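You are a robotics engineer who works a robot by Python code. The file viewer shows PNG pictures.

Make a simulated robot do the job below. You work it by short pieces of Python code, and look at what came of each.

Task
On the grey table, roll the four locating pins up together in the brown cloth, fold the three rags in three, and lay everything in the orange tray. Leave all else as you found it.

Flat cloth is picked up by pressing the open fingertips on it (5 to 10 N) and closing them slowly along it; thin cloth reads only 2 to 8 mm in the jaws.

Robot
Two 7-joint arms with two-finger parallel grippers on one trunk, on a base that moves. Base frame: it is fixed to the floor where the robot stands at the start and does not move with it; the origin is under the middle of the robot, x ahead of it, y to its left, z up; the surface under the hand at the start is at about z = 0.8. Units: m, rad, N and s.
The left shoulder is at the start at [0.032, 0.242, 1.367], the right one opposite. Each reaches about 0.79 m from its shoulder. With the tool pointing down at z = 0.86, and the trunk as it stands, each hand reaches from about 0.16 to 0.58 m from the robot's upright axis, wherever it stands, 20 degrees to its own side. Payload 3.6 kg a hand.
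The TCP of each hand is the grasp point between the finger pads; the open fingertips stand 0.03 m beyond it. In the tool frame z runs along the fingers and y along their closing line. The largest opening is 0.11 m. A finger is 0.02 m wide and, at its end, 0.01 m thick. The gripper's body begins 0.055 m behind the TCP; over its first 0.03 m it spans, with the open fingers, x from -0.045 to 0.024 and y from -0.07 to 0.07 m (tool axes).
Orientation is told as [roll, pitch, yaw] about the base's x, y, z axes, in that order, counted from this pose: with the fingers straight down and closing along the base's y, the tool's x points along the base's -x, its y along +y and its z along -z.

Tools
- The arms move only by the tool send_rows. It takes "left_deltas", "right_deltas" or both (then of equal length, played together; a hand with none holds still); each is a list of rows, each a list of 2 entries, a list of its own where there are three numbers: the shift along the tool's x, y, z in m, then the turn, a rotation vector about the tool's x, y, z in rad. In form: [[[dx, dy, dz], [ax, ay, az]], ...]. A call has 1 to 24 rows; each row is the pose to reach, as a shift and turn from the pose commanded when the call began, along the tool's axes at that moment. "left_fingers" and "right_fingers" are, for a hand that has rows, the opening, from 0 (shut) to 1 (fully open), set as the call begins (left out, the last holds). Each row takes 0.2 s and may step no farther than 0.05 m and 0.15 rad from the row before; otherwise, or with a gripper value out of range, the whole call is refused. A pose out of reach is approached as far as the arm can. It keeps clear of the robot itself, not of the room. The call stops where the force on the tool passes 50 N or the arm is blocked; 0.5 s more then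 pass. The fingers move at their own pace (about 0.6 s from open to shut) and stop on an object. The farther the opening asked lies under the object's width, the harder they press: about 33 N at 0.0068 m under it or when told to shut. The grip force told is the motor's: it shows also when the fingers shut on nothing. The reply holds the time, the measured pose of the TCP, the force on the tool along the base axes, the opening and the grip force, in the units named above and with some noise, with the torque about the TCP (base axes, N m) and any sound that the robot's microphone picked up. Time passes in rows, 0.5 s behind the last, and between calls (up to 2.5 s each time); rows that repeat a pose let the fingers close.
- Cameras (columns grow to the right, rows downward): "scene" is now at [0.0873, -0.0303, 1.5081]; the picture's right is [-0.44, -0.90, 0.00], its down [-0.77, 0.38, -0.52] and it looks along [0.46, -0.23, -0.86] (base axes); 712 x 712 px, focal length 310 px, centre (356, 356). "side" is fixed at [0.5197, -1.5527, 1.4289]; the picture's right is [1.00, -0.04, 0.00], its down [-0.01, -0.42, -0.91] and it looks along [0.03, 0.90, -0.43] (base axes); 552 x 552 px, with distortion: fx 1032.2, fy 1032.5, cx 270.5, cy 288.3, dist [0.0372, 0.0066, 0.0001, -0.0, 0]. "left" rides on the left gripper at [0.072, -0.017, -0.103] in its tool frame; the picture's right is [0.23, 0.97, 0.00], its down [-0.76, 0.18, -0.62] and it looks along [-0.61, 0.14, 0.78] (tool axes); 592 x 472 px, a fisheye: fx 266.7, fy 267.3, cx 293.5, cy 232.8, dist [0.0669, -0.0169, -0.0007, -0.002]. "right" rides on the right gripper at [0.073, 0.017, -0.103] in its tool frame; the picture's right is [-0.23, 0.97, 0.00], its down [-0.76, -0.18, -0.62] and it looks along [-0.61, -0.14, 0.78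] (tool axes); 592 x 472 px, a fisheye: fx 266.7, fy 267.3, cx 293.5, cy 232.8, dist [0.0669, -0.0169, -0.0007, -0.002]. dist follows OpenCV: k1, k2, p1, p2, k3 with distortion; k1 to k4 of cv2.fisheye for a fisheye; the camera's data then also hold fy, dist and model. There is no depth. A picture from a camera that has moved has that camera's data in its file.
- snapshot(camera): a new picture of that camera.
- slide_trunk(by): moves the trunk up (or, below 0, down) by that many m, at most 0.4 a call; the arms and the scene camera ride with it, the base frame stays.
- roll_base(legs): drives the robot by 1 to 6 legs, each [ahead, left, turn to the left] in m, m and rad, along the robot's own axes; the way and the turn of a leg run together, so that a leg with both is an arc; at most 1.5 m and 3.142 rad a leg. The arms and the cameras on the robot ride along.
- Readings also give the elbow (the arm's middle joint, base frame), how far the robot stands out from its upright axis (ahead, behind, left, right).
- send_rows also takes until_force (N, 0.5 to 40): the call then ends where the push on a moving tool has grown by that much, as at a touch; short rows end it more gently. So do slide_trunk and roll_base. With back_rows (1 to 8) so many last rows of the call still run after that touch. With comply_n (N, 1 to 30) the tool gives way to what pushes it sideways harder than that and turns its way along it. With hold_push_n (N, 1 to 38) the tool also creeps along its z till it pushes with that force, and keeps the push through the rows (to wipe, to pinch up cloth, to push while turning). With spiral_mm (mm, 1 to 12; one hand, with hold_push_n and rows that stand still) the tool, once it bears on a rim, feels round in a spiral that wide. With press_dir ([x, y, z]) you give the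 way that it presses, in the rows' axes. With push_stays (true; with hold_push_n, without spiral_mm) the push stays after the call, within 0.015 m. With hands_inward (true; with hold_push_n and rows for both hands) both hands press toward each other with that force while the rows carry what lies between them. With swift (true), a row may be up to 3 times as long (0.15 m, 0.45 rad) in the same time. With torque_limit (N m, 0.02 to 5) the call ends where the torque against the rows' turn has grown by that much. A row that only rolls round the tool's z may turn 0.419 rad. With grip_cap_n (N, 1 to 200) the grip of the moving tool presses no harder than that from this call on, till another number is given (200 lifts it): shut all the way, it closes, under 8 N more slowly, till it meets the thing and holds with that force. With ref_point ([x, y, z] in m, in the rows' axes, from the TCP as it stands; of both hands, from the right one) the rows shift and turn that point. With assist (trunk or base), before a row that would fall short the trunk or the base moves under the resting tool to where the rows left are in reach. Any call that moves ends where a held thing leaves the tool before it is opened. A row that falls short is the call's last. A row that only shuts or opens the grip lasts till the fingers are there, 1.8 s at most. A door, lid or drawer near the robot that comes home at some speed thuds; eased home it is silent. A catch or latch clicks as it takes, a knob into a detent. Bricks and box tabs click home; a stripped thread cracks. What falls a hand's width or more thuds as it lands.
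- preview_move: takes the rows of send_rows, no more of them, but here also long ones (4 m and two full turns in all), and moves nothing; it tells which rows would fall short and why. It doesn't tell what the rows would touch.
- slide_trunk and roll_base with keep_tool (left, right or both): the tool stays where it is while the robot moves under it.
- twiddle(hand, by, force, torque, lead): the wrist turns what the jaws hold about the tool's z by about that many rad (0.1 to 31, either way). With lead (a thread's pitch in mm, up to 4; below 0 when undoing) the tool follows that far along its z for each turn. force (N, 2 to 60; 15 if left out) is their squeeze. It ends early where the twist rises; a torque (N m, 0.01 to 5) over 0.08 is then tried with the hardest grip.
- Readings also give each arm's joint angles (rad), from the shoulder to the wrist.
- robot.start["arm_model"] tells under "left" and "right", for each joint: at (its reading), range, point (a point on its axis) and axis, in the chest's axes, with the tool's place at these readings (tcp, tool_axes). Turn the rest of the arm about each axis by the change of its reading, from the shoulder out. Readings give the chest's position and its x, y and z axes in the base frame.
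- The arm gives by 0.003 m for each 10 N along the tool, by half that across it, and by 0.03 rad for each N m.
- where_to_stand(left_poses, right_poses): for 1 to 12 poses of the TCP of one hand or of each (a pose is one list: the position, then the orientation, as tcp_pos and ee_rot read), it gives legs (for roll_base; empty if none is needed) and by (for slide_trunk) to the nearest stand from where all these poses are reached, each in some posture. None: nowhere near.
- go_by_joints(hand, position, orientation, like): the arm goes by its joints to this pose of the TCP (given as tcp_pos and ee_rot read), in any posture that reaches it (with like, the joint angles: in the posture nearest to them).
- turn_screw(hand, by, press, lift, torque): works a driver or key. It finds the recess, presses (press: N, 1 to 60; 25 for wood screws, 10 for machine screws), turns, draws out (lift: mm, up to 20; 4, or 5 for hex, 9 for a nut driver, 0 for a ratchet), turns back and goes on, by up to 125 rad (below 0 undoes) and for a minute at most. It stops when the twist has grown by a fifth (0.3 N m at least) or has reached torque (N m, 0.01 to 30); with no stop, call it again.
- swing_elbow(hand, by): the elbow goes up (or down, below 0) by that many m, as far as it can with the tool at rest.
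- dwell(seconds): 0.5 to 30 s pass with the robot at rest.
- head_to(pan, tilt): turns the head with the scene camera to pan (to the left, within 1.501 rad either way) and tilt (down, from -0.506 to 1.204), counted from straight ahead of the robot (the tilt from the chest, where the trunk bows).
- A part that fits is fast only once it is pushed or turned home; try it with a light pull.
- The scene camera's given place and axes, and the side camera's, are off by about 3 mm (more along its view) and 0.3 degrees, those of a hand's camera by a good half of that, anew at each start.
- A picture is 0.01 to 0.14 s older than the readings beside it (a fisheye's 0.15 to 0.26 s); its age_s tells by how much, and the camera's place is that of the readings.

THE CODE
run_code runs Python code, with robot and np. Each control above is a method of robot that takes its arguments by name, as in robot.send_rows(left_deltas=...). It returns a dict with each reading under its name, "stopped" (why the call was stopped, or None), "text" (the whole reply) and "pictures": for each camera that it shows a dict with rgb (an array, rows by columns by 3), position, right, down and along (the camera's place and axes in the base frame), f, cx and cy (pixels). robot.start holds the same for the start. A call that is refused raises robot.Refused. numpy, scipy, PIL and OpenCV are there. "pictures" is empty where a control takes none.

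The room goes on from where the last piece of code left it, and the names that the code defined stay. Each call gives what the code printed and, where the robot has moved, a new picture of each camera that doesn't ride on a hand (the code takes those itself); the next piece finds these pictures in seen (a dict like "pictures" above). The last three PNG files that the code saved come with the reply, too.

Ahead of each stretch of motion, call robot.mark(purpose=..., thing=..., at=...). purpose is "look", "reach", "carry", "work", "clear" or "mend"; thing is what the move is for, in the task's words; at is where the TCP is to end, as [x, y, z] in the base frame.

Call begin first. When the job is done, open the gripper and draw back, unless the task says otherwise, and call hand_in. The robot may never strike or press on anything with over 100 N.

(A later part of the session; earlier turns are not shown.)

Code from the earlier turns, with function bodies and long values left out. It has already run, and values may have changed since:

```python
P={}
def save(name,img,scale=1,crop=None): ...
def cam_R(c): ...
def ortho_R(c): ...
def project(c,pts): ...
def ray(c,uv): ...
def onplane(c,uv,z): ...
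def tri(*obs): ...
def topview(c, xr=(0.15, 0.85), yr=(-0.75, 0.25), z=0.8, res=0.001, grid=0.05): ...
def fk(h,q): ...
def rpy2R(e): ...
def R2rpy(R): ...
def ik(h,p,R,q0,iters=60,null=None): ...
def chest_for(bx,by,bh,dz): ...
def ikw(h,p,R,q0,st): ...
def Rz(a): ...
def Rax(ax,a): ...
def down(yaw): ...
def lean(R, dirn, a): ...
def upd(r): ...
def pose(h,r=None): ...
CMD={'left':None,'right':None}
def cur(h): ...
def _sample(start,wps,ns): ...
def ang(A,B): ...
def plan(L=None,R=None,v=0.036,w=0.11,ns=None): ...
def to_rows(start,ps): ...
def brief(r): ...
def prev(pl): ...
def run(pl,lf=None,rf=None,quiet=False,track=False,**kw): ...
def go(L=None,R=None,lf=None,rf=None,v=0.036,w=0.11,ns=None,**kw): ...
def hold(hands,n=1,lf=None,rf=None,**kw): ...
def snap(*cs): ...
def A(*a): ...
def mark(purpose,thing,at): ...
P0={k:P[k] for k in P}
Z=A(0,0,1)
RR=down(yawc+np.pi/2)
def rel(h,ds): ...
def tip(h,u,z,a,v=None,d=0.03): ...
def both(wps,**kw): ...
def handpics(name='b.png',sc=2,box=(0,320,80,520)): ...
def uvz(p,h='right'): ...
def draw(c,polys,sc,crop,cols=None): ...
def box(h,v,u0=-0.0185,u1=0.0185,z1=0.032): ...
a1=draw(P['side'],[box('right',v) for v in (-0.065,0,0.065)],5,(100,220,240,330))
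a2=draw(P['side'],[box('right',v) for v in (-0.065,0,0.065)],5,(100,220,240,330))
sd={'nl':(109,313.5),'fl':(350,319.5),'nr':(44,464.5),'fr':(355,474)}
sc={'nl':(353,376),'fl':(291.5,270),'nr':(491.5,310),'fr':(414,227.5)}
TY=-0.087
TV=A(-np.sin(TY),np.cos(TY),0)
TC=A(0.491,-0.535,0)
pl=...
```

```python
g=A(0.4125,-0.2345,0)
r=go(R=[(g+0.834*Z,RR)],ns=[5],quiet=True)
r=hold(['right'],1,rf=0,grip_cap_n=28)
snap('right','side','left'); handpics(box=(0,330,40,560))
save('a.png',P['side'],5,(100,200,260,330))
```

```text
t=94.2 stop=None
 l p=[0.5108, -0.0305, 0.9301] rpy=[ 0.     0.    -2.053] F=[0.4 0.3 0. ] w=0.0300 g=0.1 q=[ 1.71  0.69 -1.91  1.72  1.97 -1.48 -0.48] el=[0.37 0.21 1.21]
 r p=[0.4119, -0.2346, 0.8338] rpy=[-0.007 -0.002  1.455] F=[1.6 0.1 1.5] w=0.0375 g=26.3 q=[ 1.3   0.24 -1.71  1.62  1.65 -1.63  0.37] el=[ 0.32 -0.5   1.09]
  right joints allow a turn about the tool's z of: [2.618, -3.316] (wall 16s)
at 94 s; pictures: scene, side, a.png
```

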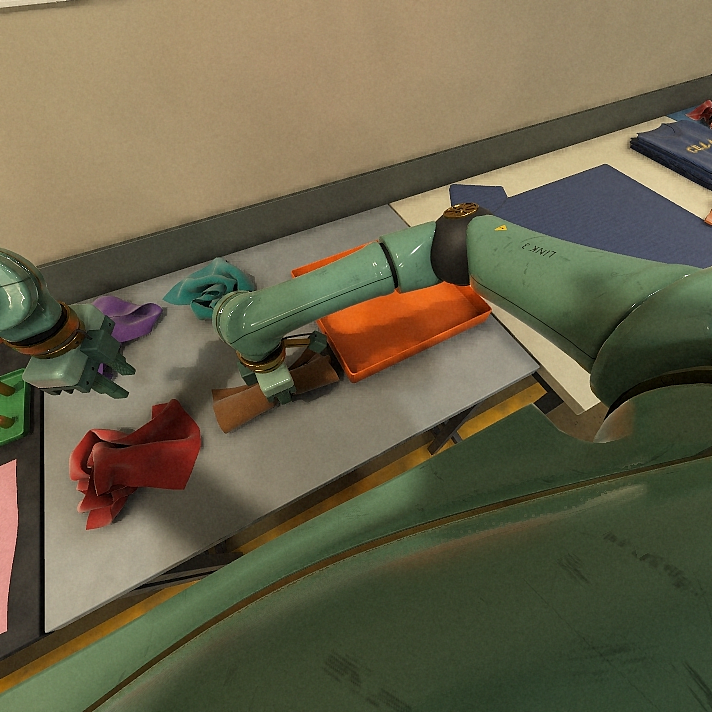

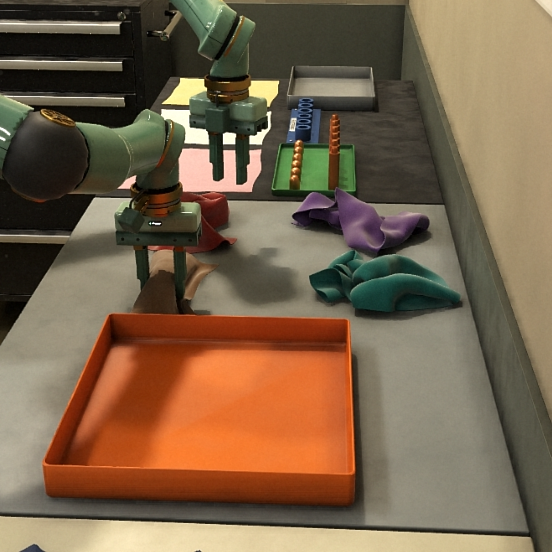

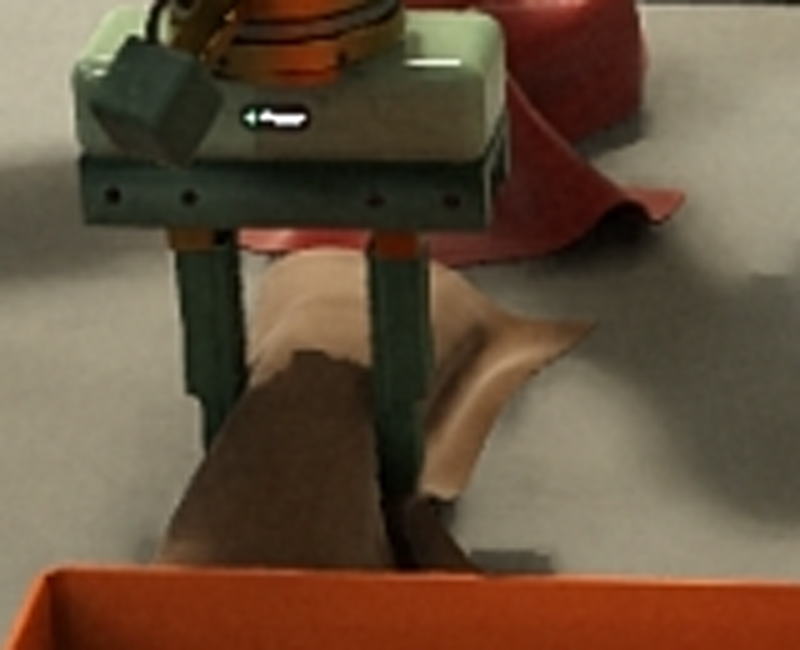

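```python
RT=down(TY)
place=TC-0.118*TV
mark('carry','roll of pins in the brown cloth',place+0.838*Z)
r=go(R=[(g+0.845*Z,RR),(g+0.875*Z,RR)],ns=[3,3])
snap('right','side','left'); handpics(box=(0,330,40,560))
save('a.png',P['side'],5,(100,180,260,330))
def tp(p,R,d=0.03): return (np.array(p)-d*R[:,2],R)
Rl=lean(RT,-TV,np.radians(25))
pl=plan(R=[(A(0.425,-0.28,0.915),down(1.3)),(A(0.46,-0.45,0.92),down(0.4)),tp(TC-0.04*TV+0.855*Z,Rl),tp(TC-0.06*TV+0.825*Z,Rl),tp(place+0.81*Z,RT)]); prev(pl)
```

```text
t=95.8 stop=None
 l p=[0.511, -0.0306, 0.93] rpy=[ 0.     0.    -2.053] F=[ 0.4  0.4 -0.1] w=0.0300 g=0.0 q=[ 1.71  0.69 -1.91  1.72  1.97 -1.48 -0.48] el=[0.37 0.21 1.21]
 r p=[0.4121, -0.2345, 0.8747] rpy=[-0.003  0.002  1.456] F=[-0.5  0.4 -7.4] w=0.0352 g=24.8 q=[ 1.39  0.26 -1.7   1.7   1.76 -1.7   0.43] el=[ 0.33 -0.51  1.12]
  right joints allow a turn about the tool's z of: [2.618, -3.491] (wall 19s)
preview n=25: every row is in reach
at 96 s; pictures: scene, side, a.png
```

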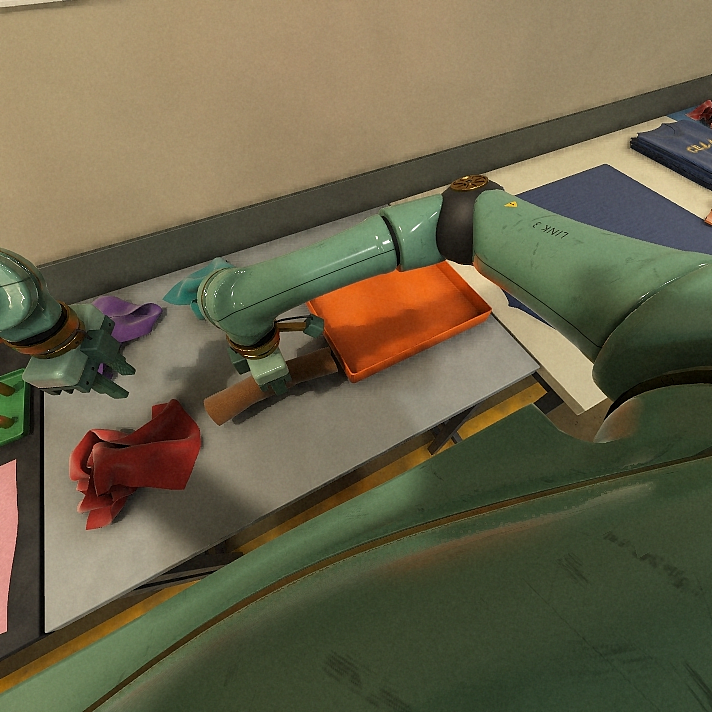

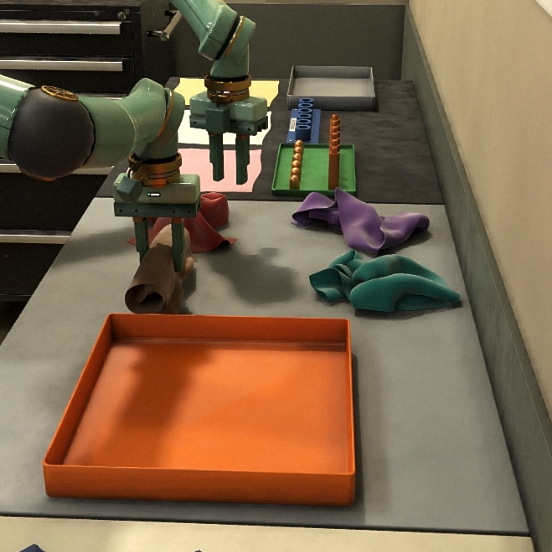

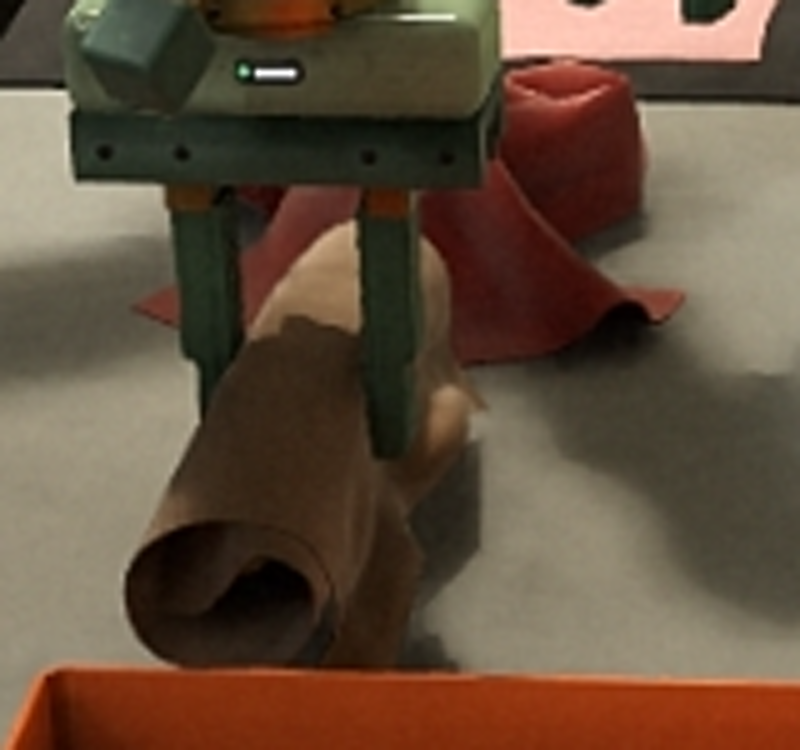

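```python
pl=plan(R=[(A(0.425,-0.27,0.925),down(1.3)),(A(0.46,-0.45,0.93),down(0.4)),tp(TC-0.03*TV+0.865*Z,Rl)]); prev(pl)
r=run(pl)
snap('right','side','left','scene'); save('b.png',P['right'],2)
save('a.png',P['side'],3,(20,200,380,520))
```

```text
preview n=17: every row is in reach
t=100.4 stop=stopped in row 17 (right hand): the held thing left the tool; the commanded pose is now the measured one
 l p=[0.5106, -0.0307, 0.93] rpy=[ 0.     0.    -2.053] F=[0.3 0.3 0. ] w=0.0300 g=0.1 q=[ 1.71  0.69 -1.91  1.72  1.97 -1.48 -0.48] el=[0.37 0.21 1.21]
 r p=[0.4844, -0.566, 0.8955] rpy=[ 0.389 -0.01  -0.04 ] F=[-0.1 -0.2  0.4] w=0.0000 g=25.5 q=[ 1.36  0.96 -1.52  1.32  2.24 -1.42  0.58] el=[ 0.2  -0.68  1.15]
  right joints allow a turn about the tool's z of: [2.793, -3.665] | stopped in row 17 (right hand): the held thing left the tool; the commanded pose is now the measured one (wall 51s)
at 100 s; pictures: scene, side, b.png, a.png
```

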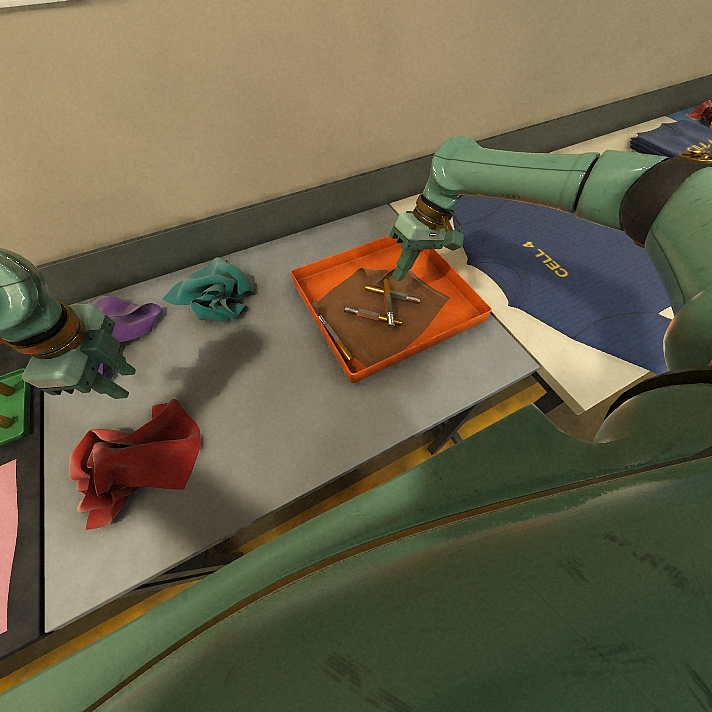

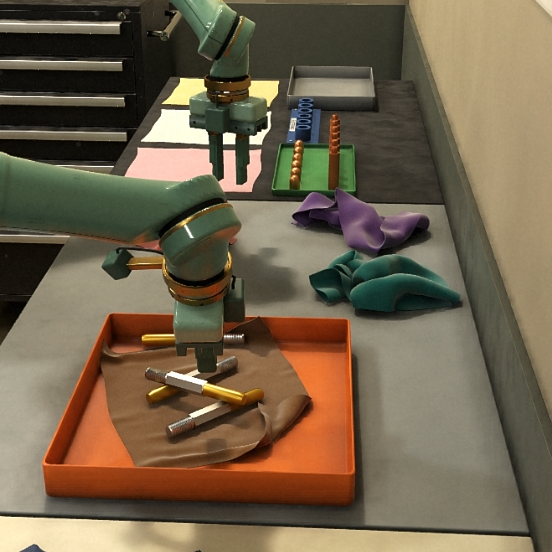

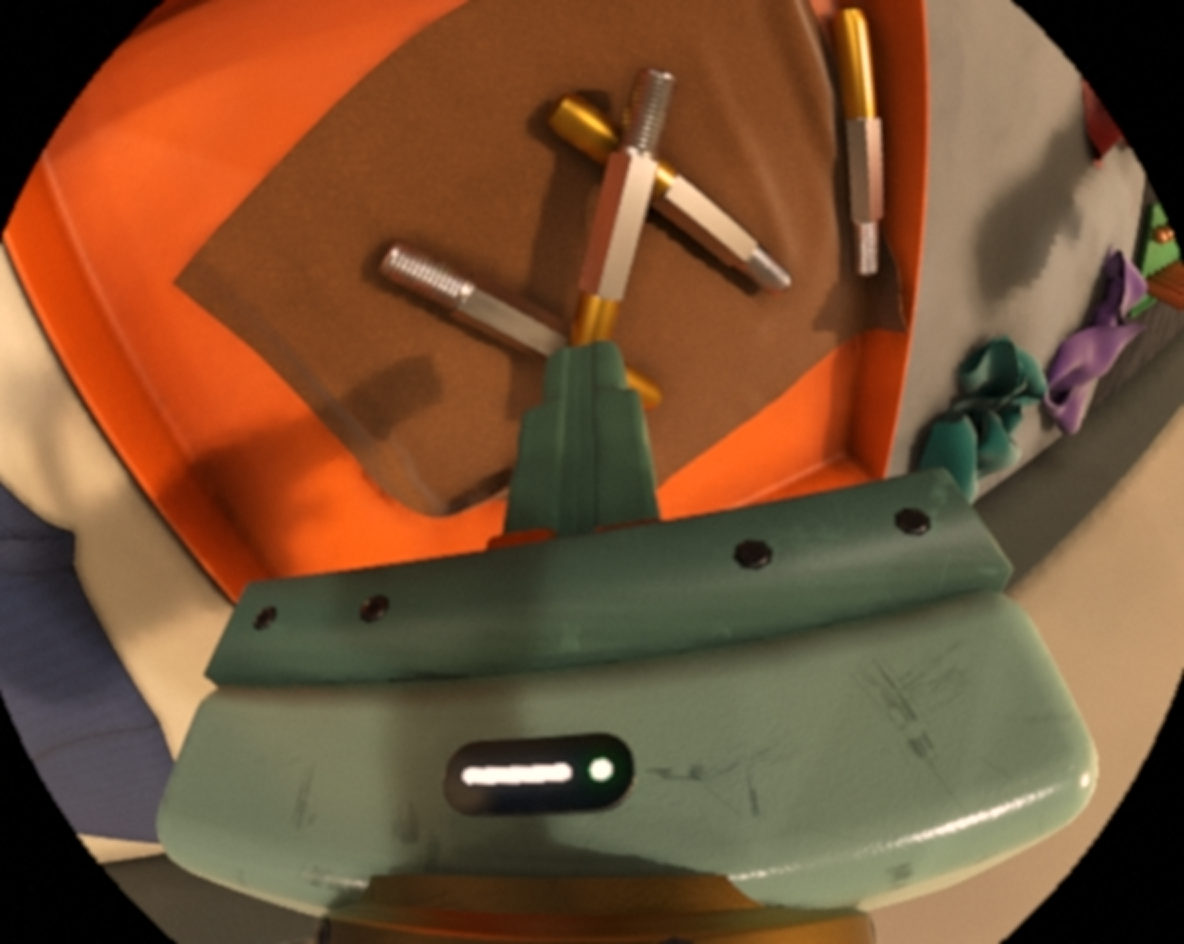

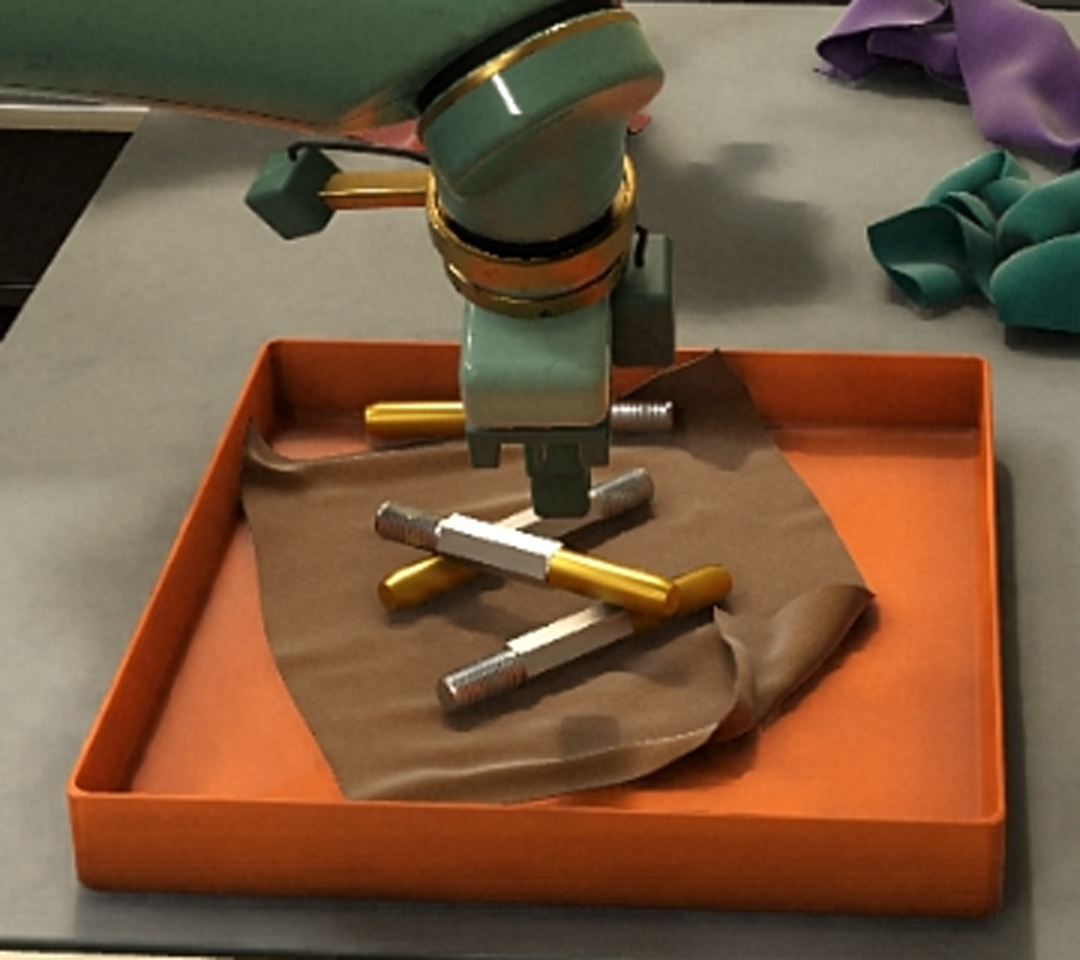

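```python
snap('right','side','scene')
save('a.png',topview(P['right'],(0.30,0.68),(-0.74,-0.32),z=0.812,res=0.0004,grid=0.02))
save('b.png',topview(P['scene'],(0.30,0.68),(-0.74,-0.32),z=0.812,res=0.0004,grid=0.02))
R_=lambda u,v:(P['right'],(u/2,v/2)); S_=lambda u,v:(P['side'],(20+u/3,200+v/3))
print('top pin thread',tri(R_(657,72),S_(383,518)))
print('pin B gold',tri(R_(556,108),S_(388,595)),'thread',tri(R_(786,287),S_(650,483)))
print('pin C thread',tri(R_(386,257),S_(446,694)),'gold',tri(R_(660,398),S_(728,577)))
print('pin D gold',tri(R_(850,9),S_(365,420)),'thread',tri(R_(868,274),S_(672,415)))
print('top hex ends',tri(R_(638,154),S_(455,515)),tri(R_(610,300),S_(555,548)))
for uv in [(113,189),(252,191),(261,149),(137,148)]: print(onplane(P['side'],uv,0.8))
```

```text
top pin thread (array([ 0.413, -0.487,  0.821]), [0.0006, 0.0006])
pin B gold (array([ 0.416, -0.52 ,  0.806]), [0.0007, 0.0007]) thread (array([ 0.518, -0.433,  0.806]), [0.0019, 0.0019])
pin C thread (array([ 0.443, -0.594,  0.808]), [0.0011, 0.0011]) gold (array([ 0.548, -0.509,  0.805]), [0.0011, 0.0011])
pin D gold (array([ 0.395, -0.364,  0.799]), [0.0009, 0.0009]) thread (array([ 0.528, -0.379,  0.809]), [0.0019, 0.0019])
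top hex ends (array([ 0.44 , -0.506,  0.831]), [0.0021, 0.0021]) (array([ 0.482, -0.53 ,  0.831]), [0.0011, 0.0011])
[0.298 0.216 0.8  ]
[0.548 0.197 0.8  ]
[0.571 0.444 0.8  ]
[0.321 0.459 0.8  ]
at 100 s; pictures: a.png, b.png
```

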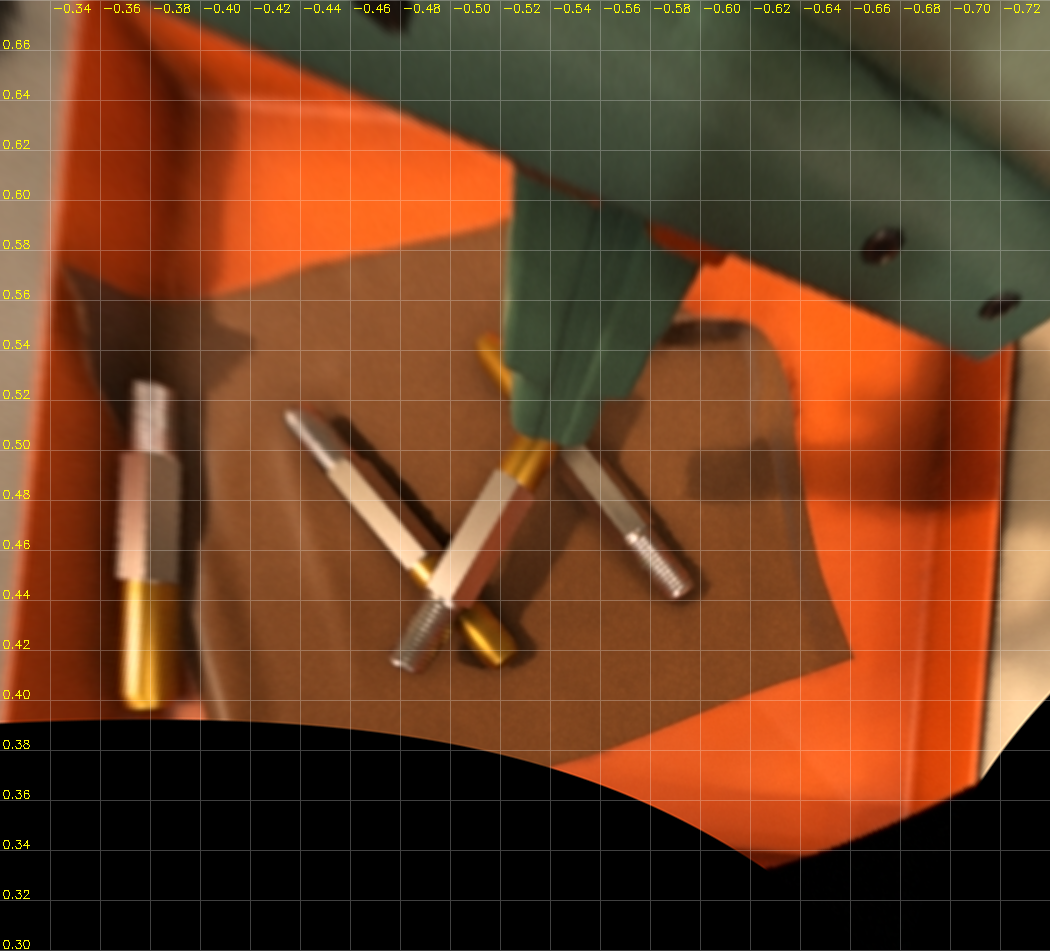

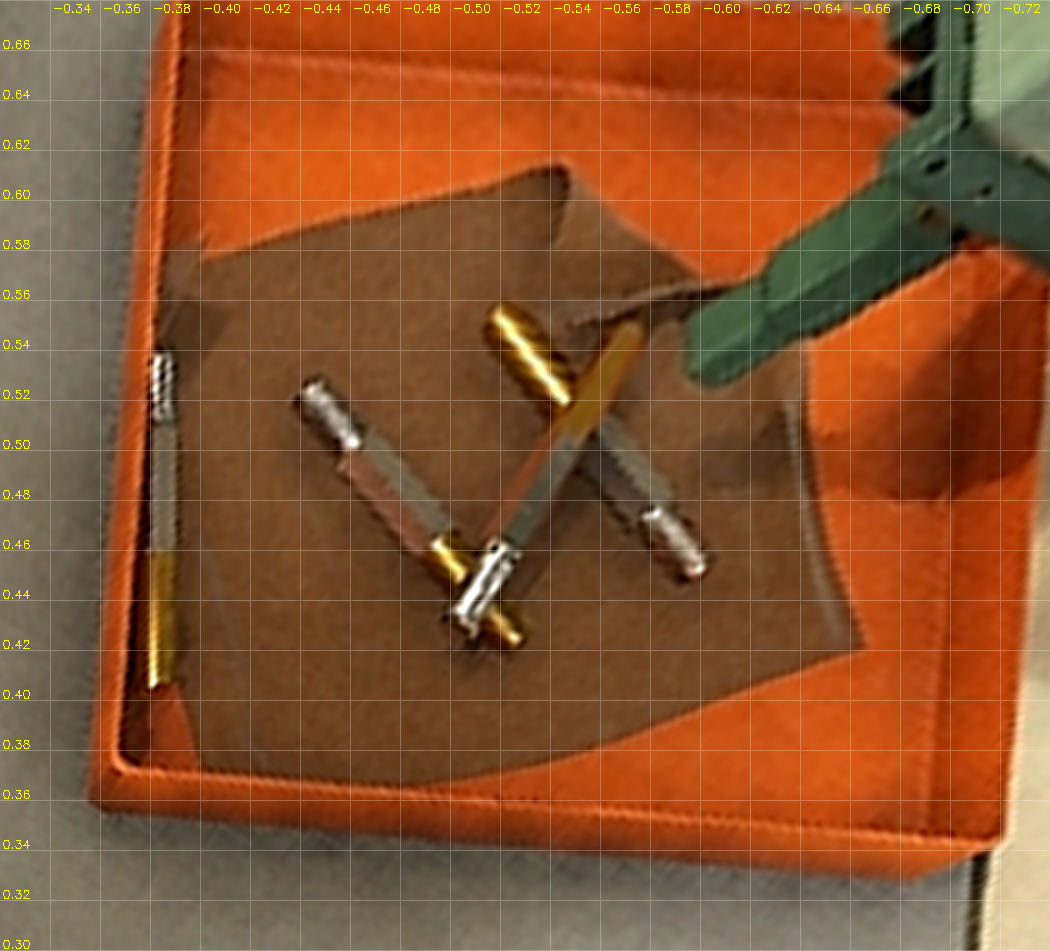

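```python
pT=A(0.470,-0.5205,0.825); yT=np.arctan2(-0.495,0.87)
mark('mend','locating pin',pT+0.022*Z)
r=upd(robot.roll_base(legs=[[0.06,-0.125,0.0]],keep_tool='right')); CMD['left']=CMD['right']=None
print(brief(r)); print(r['robot x, y, heading'],r['chest position'])
pl=plan(R=[(pT+0.07*Z,down(yT))],ns=[5]); prev(pl)
r=run(pl,rf=0.036,grip_cap_n=200)
snap('right','side')
save('a.png',topview(P['right'],(0.38,0.60),(-0.64,-0.34),z=0.826,res=0.0003,grid=0.02)); save('b.png',P['right'],2)
```

```text
t=104.1 stop=None
 l p=[0.5551, -0.1612, 0.9302] rpy=[ 0.     0.002 -2.054] F=[0.4 0.2 0. ] w=0.0300 g=0.0 q=[ 1.71  0.69 -1.91  1.72  1.97 -1.48 -0.48] el=[0.42 0.08 1.21]
 r p=[0.4828, -0.5654, 0.8952] rpy=[ 0.389 -0.009 -0.04 ] F=[-0.1 -0.3  0.3] w=0.0000 g=25.7 q=[ 1.35  0.93 -1.58  1.76  1.96 -1.26  1.02] el=[ 0.25 -0.81  1.15]
[0.051, -0.3069, -0.112] [0.093, -0.3092, 1.2184]
preview n=6: every row is in reach
t=105.8 stop=None
 l p=[0.5549, -0.161, 0.9303] rpy=[ 0.     0.002 -2.054] F=[0.3 0.2 0. ] w=0.0300 g=0.1 q=[ 1.71  0.69 -1.91  1.72  1.97 -1.48 -0.48] el=[0.42 0.08 1.21]
 r p=[0.4699, -0.5206, 0.8952] rpy=[-0.004 -0.005 -0.52 ] F=[-0.1 -0.1  0.1] w=0.0360 g=0.0 q=[ 1.54  0.68 -1.8   1.86  1.81 -1.54  2.08] el=[ 0.32 -0.75  1.17]
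  right joints allow a turn about the tool's z of: [0.873, -5.061] (wall 2s)
at 106 s; pictures: scene, side, a.png, b.png
```

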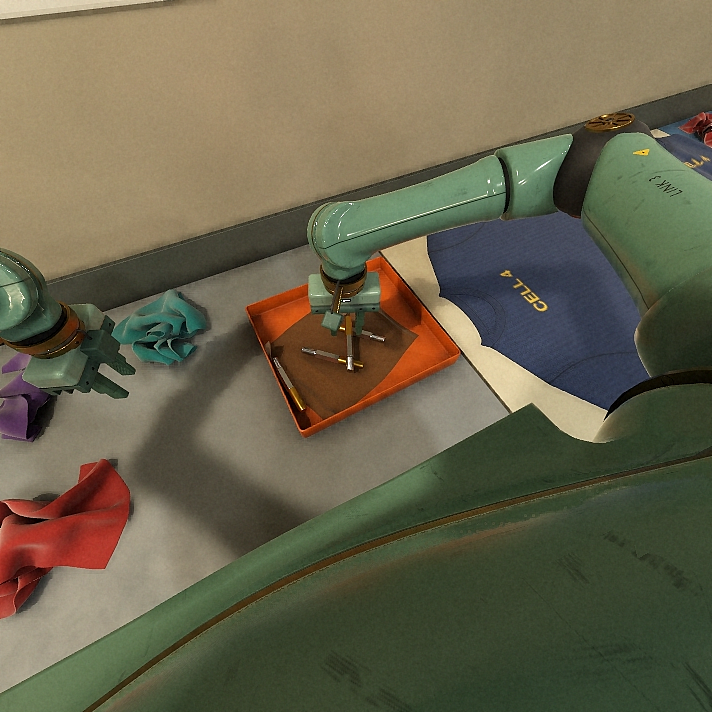

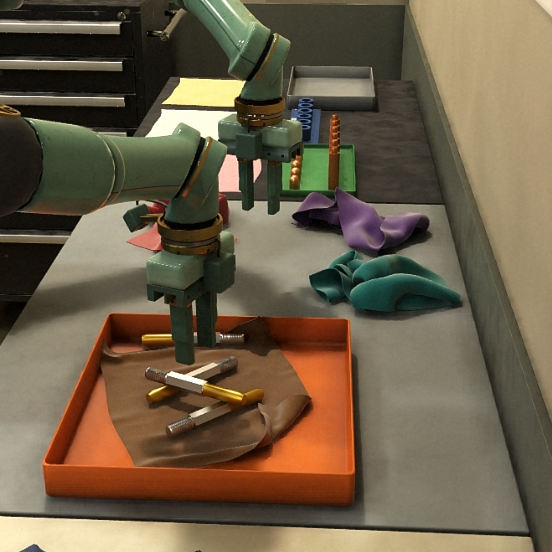

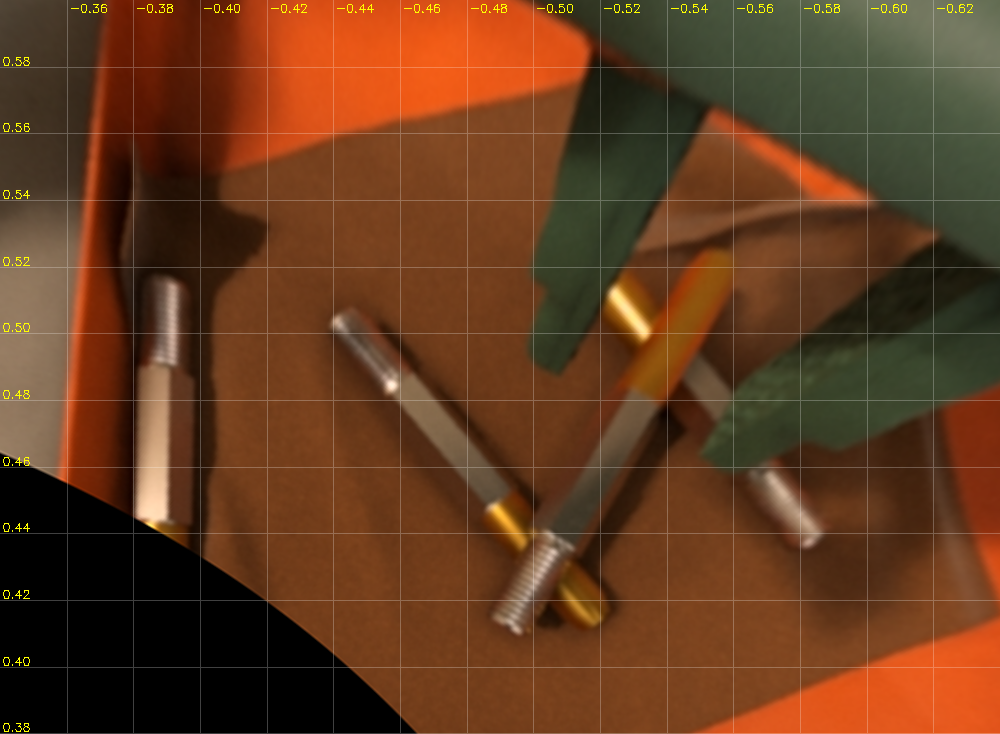

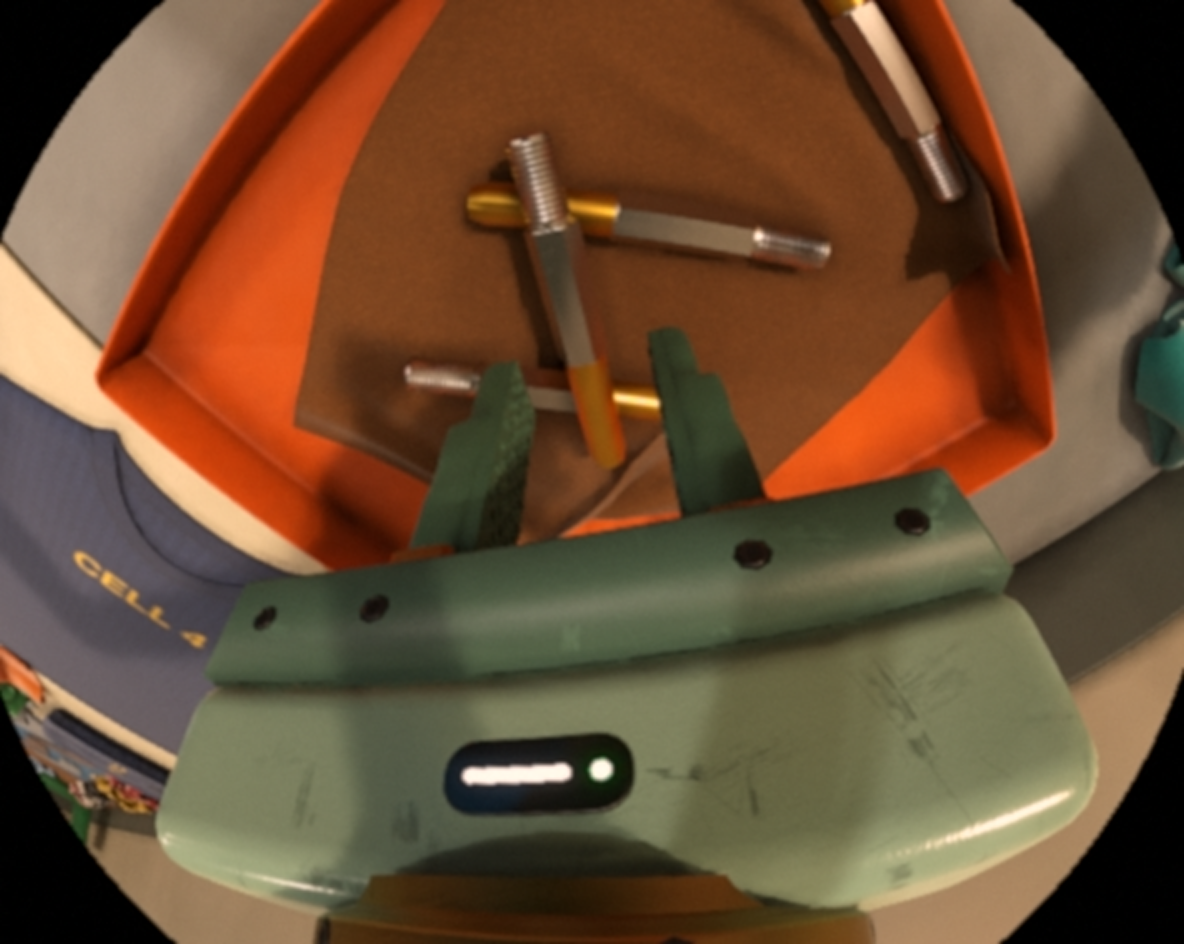

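```python
pT=A(0.4665,-0.524,0.826); RTp=down(-0.52)
r=go(R=[(pT+0.0245*Z,RTp)],ns=[4],quiet=True)
r=hold(['right'],1,rf=0)
park1=A(0.280,-0.475,0); park2=A(0.266,-0.625,0)
mark('mend','locating pin',park1+0.832*Z)
pl=plan(R=[(pT+0.075*Z,down(-0.45)),(A(0.36,-0.50,0.905),down(0.6)),(park1+0.885*Z,RR),(park1+0.839*Z,RR)]); prev(pl)
snap('right'); save('b.png',P['right'],2)
```

```text
t=107.7 stop=None
 l p=[0.555, -0.1609, 0.9302] rpy=[ 0.     0.    -2.054] F=[ 0.3  0.2 -0.1] w=0.0300 g=0.0 q=[ 1.71  0.69 -1.91  1.72  1.97 -1.48 -0.48] el=[0.42 0.08 1.21]
 r p=[0.466, -0.5239, 0.8505] rpy=[-0.002 -0.003 -0.519] F=[-0.1  0.   0.1] w=0.0175 g=32.7 q=[ 1.44  0.67 -1.82  1.8   1.69 -1.47  2.04] el=[ 0.32 -0.75  1.14]
  right joints allow a turn about the tool's z of: [0.873, -5.061] (wall 3s)
preview n=22: every row is in reach
at 108 s; pictures: scene, side, b.png
```

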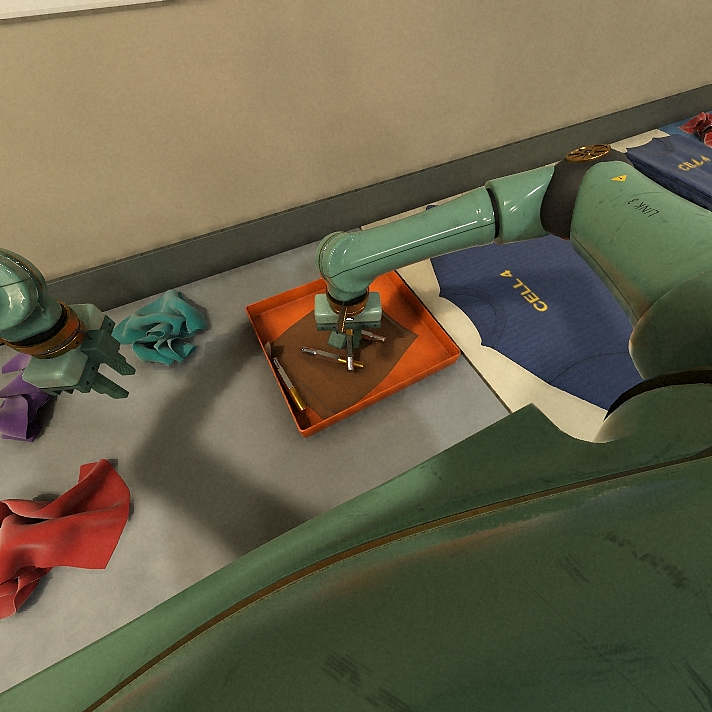

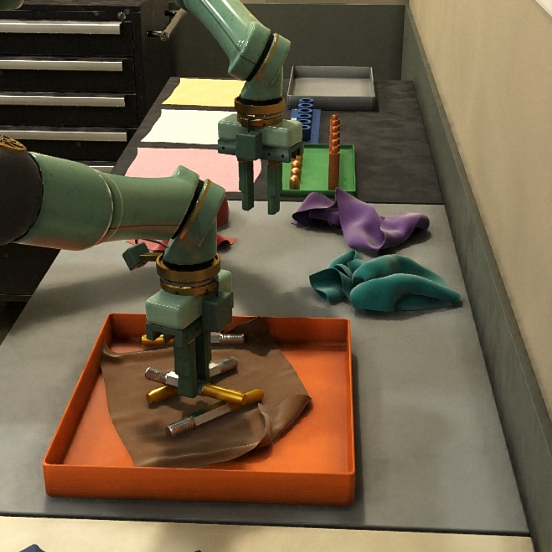

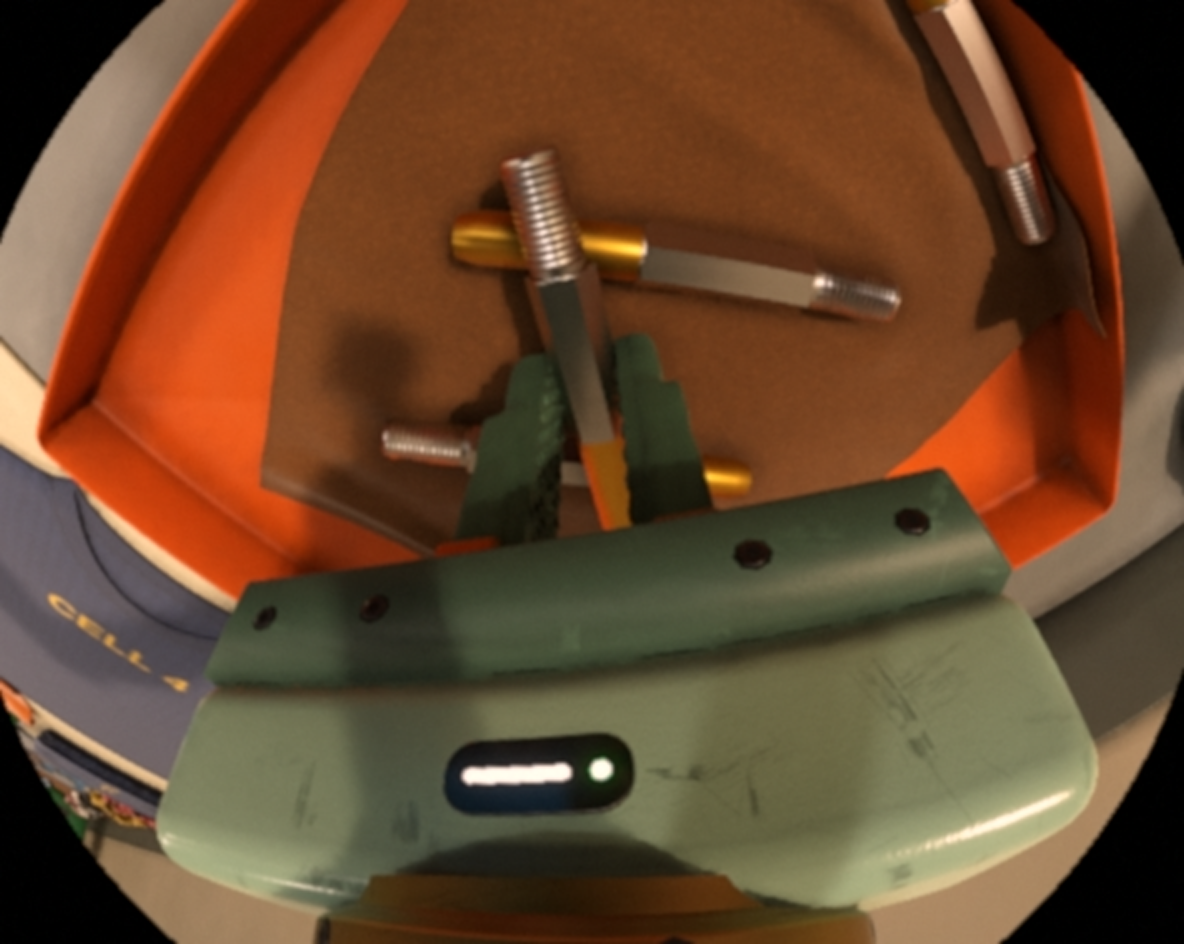

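```python
r=run(pl,quiet=True)
r=go(R=[(park1+0.826*Z,RR)],ns=[5],until_force=2.5)
z1=r['right_tcp_pos'][2]
pB=A(0.4665,-0.4775,0.812); yB=np.radians(40.5)
if r['stopped']:
    mark('mend','locating pin',pB+0.023*Z)
    pr=cur('right')
    pl=plan(R=[pr,(pr[0]+0.055*Z,RR),(A(0.38,-0.475,0.90),down(1.05)),(pB+0.07*Z,down(yB))],ns=[2,3,3,3]); prev(pl)
    r=run(pl,rf=0.034)
snap('right','side')
save('a.png',topview(P['right'],(0.38,0.60),(-0.64,-0.34),z=0.812,res=0.0003,grid=0.02))
```

```text
t=113.8 stop=stopped in row 4 (right hand): the force on the tool changed by as much as was asked; the commanded pose now lies on the row's line, as far along as the tool got
 l p=[0.5548, -0.1609, 0.9303] rpy=[ 0.     0.    -2.054] F=[0.2 0.3 0.1] w=0.0300 g=0.0 q=[ 1.71  0.69 -1.91  1.72  1.97 -1.48 -0.48] el=[0.42 0.08 1.21]
 r p=[0.2797, -0.4746, 0.8324] rpy=[ 0.    -0.002  1.454] F=[-0.1  0.1 -1.6] w=0.0175 g=32.6 q=[ 1.25  0.7  -1.96  2.35  1.34 -1.65  0.73] el=[ 0.29 -0.76  1.1 ]
  right joints allow a turn about the tool's z of: [2.269, -4.014] | stopped in row 4 (right hand): the force on the tool changed by as much as was asked; the commanded pose now lies on the row's line, as far along as the tool got (wall 2s)
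preview n=13: every row is in reach
t=117.1 stop=None
 l p=[0.5548, -0.1611, 0.9304] rpy=[ 0.     0.002 -2.054] F=[0.3 0.2 0. ] w=0.0300 g=0.0 q=[ 1.71  0.69 -1.91  1.72  1.97 -1.48 -0.48] el=[0.42 0.08 1.21]
 r p=[0.4666, -0.4777, 0.8817] rpy=[-0.002  0.002  0.705] F=[-0.1 -0.2  0.3] w=0.0345 g=0.1 q=[ 1.47  0.57 -1.76  1.82  1.78 -1.58  0.96] el=[ 0.34 -0.72  1.15]
  right joints allow a turn about the tool's z of: [2.094, -4.014] (wall 3s)
at 117 s; pictures: scene, side, a.png
```

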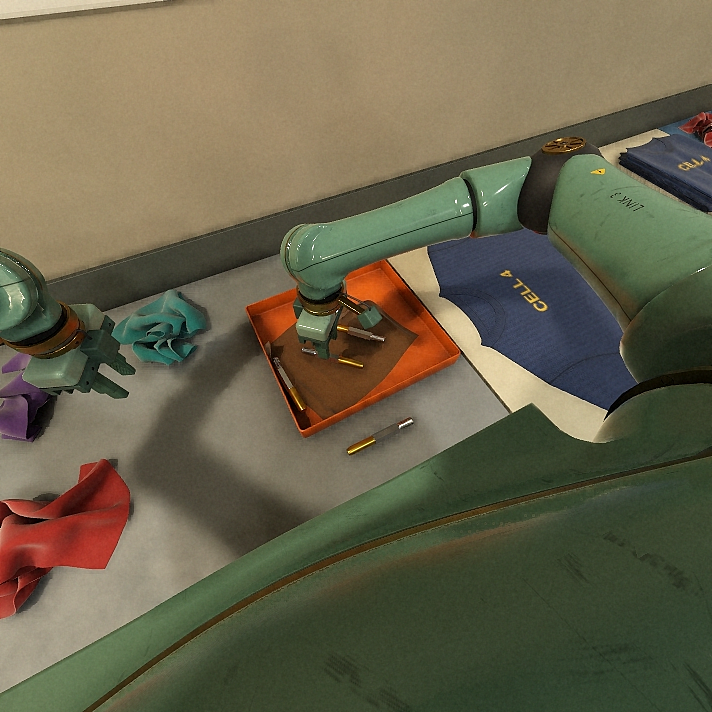

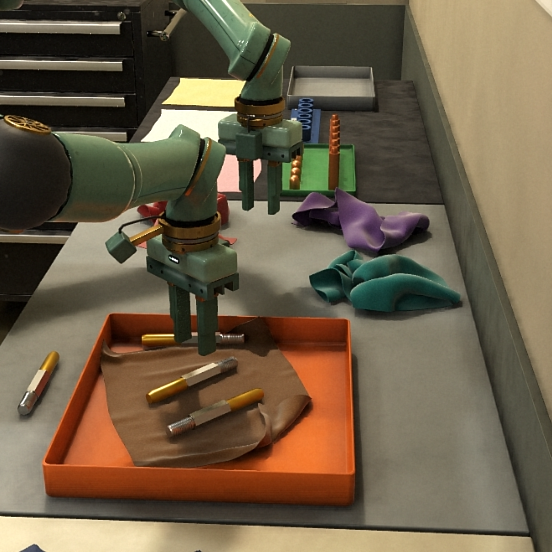

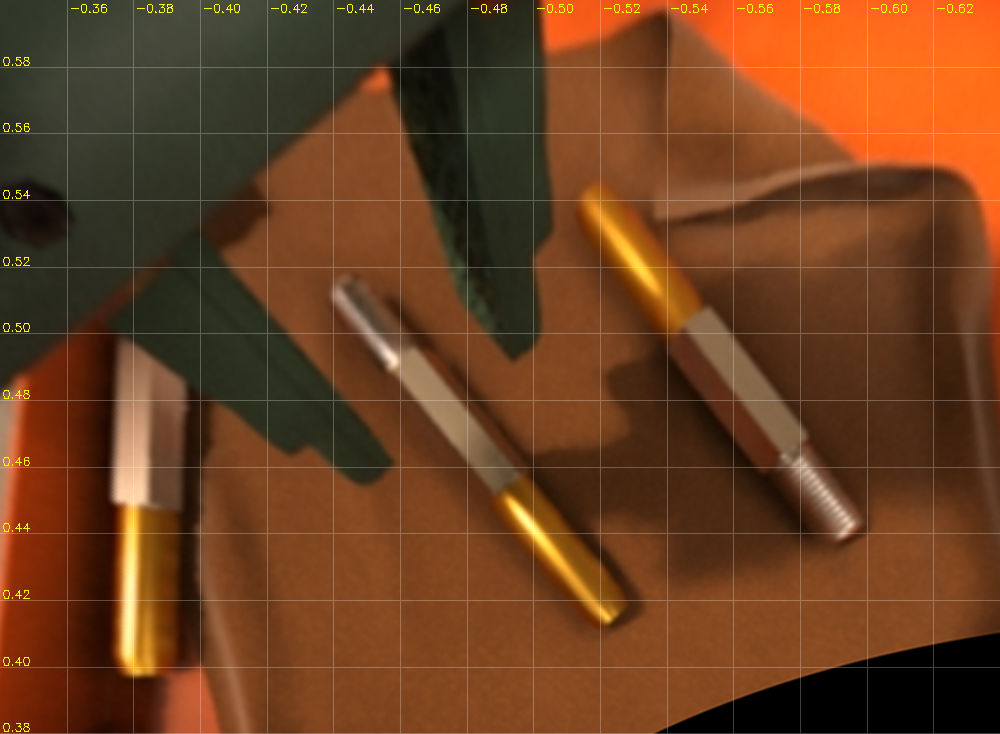

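```python
def pick_pin(p,yaw,z=0.837):
    R=down(yaw)
    go(R=[(A(p[0],p[1],z),R)],ns=[4],quiet=True)
    r=hold(['right'],1,rf=0,quiet=True); print('grip',r['right_grip_width'],r['right_ft_force'],r['right_tcp_pos'])
    return r
def set_pin(park,z,via):
    pr=cur('right')
    pl=plan(R=[(A(pr[0][0]-0.005,pr[0][1],0.888),pr[1])]+via+[(park+0.89*Z,RR),(park+(z+0.006)*Z,RR)])
    r=run(pl,quiet=True)
    if r['stopped']: return r
    # settle the last mm in xy as it touches down
    return go(R=[(park+(z-0.006)*Z,RR)],ns=[5],until_force=2.5)
r=pick_pin(A(0.4655,-0.482),np.radians(39.4))
assert 0.0165<r['right_grip_width']<0.019
mark('mend','locating pin',park1+0.848*Z)
r=set_pin(park1,0.848,[(A(0.37,-0.478,0.905),down(1.1))])
pC=A(0.4915,-0.5557,0.812); yC=np.radians(37)
if r['stopped']:
    mark('mend','locating pin',pC+0.025*Z)
    pr=cur('right')
    pl=plan(R=[pr,(pr[0]+0.04*Z,RR),(A(0.38,-0.51,0.90),down(1.05)),(pC+0.065*Z,down(yC))],ns=[2,2,3,4])
    r=run(pl,rf=0.034)
snap('right','side')
save('a.png',topview(P['right'],(0.38,0.60),(-0.64,-0.34),z=0.812,res=0.0003,grid=0.02))
```

```text
grip 0.0175 [-0.3, 0.1, 0.4] [0.4659, -0.4816, 0.8374]
t=123.0 stop=stopped in row 4 (right hand): the force on the tool changed by as much as was asked; the commanded pose now lies on the row's line, as far along as the tool got
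 l p=[0.5548, -0.1609, 0.9303] rpy=[ 0.     0.    -2.054] F=[0.2 0.3 0.1] w=0.0300 g=0.0 q=[ 1.71  0.69 -1.91  1.72  1.97 -1.48 -0.48] el=[0.42 0.08 1.21]
 r p=[0.2804, -0.4752, 0.8501] rpy=[0.004 0.    1.454] F=[-0.1  0.  -1.5] w=0.0175 g=33.7 q=[ 1.3   0.7  -1.95  2.4   1.4  -1.67  0.76] el=[ 0.3  -0.76  1.11]
  right joints allow a turn about the tool's z of: [2.269, -3.84] | stopped in row 4 (right hand): the force on the tool changed by as much as was asked; the commanded pose now lies on the row's line, as far along as the tool got (wall 2s)
t=126.0 stop=None
 l p=[0.5549, -0.1609, 0.9304] rpy=[ 0.     0.002 -2.054] F=[0.2 0.2 0.2] w=0.0300 g=0.1 q=[ 1.71  0.69 -1.91  1.72  1.97 -1.48 -0.48] el=[0.42 0.08 1.21]
 r p=[0.4921, -0.5555, 0.8784] rpy=[-0.003  0.     0.653] F=[-0.1  0.1  0.2] w=0.0335 g=0.2 q=[ 1.47  0.72 -1.74  1.74  1.79 -1.54  0.75] el=[ 0.31 -0.76  1.16]
  right joints allow a turn about the tool's z of: [2.269, -3.84] (wall 3s)
at 126 s; pictures: scene, side, a.png
```

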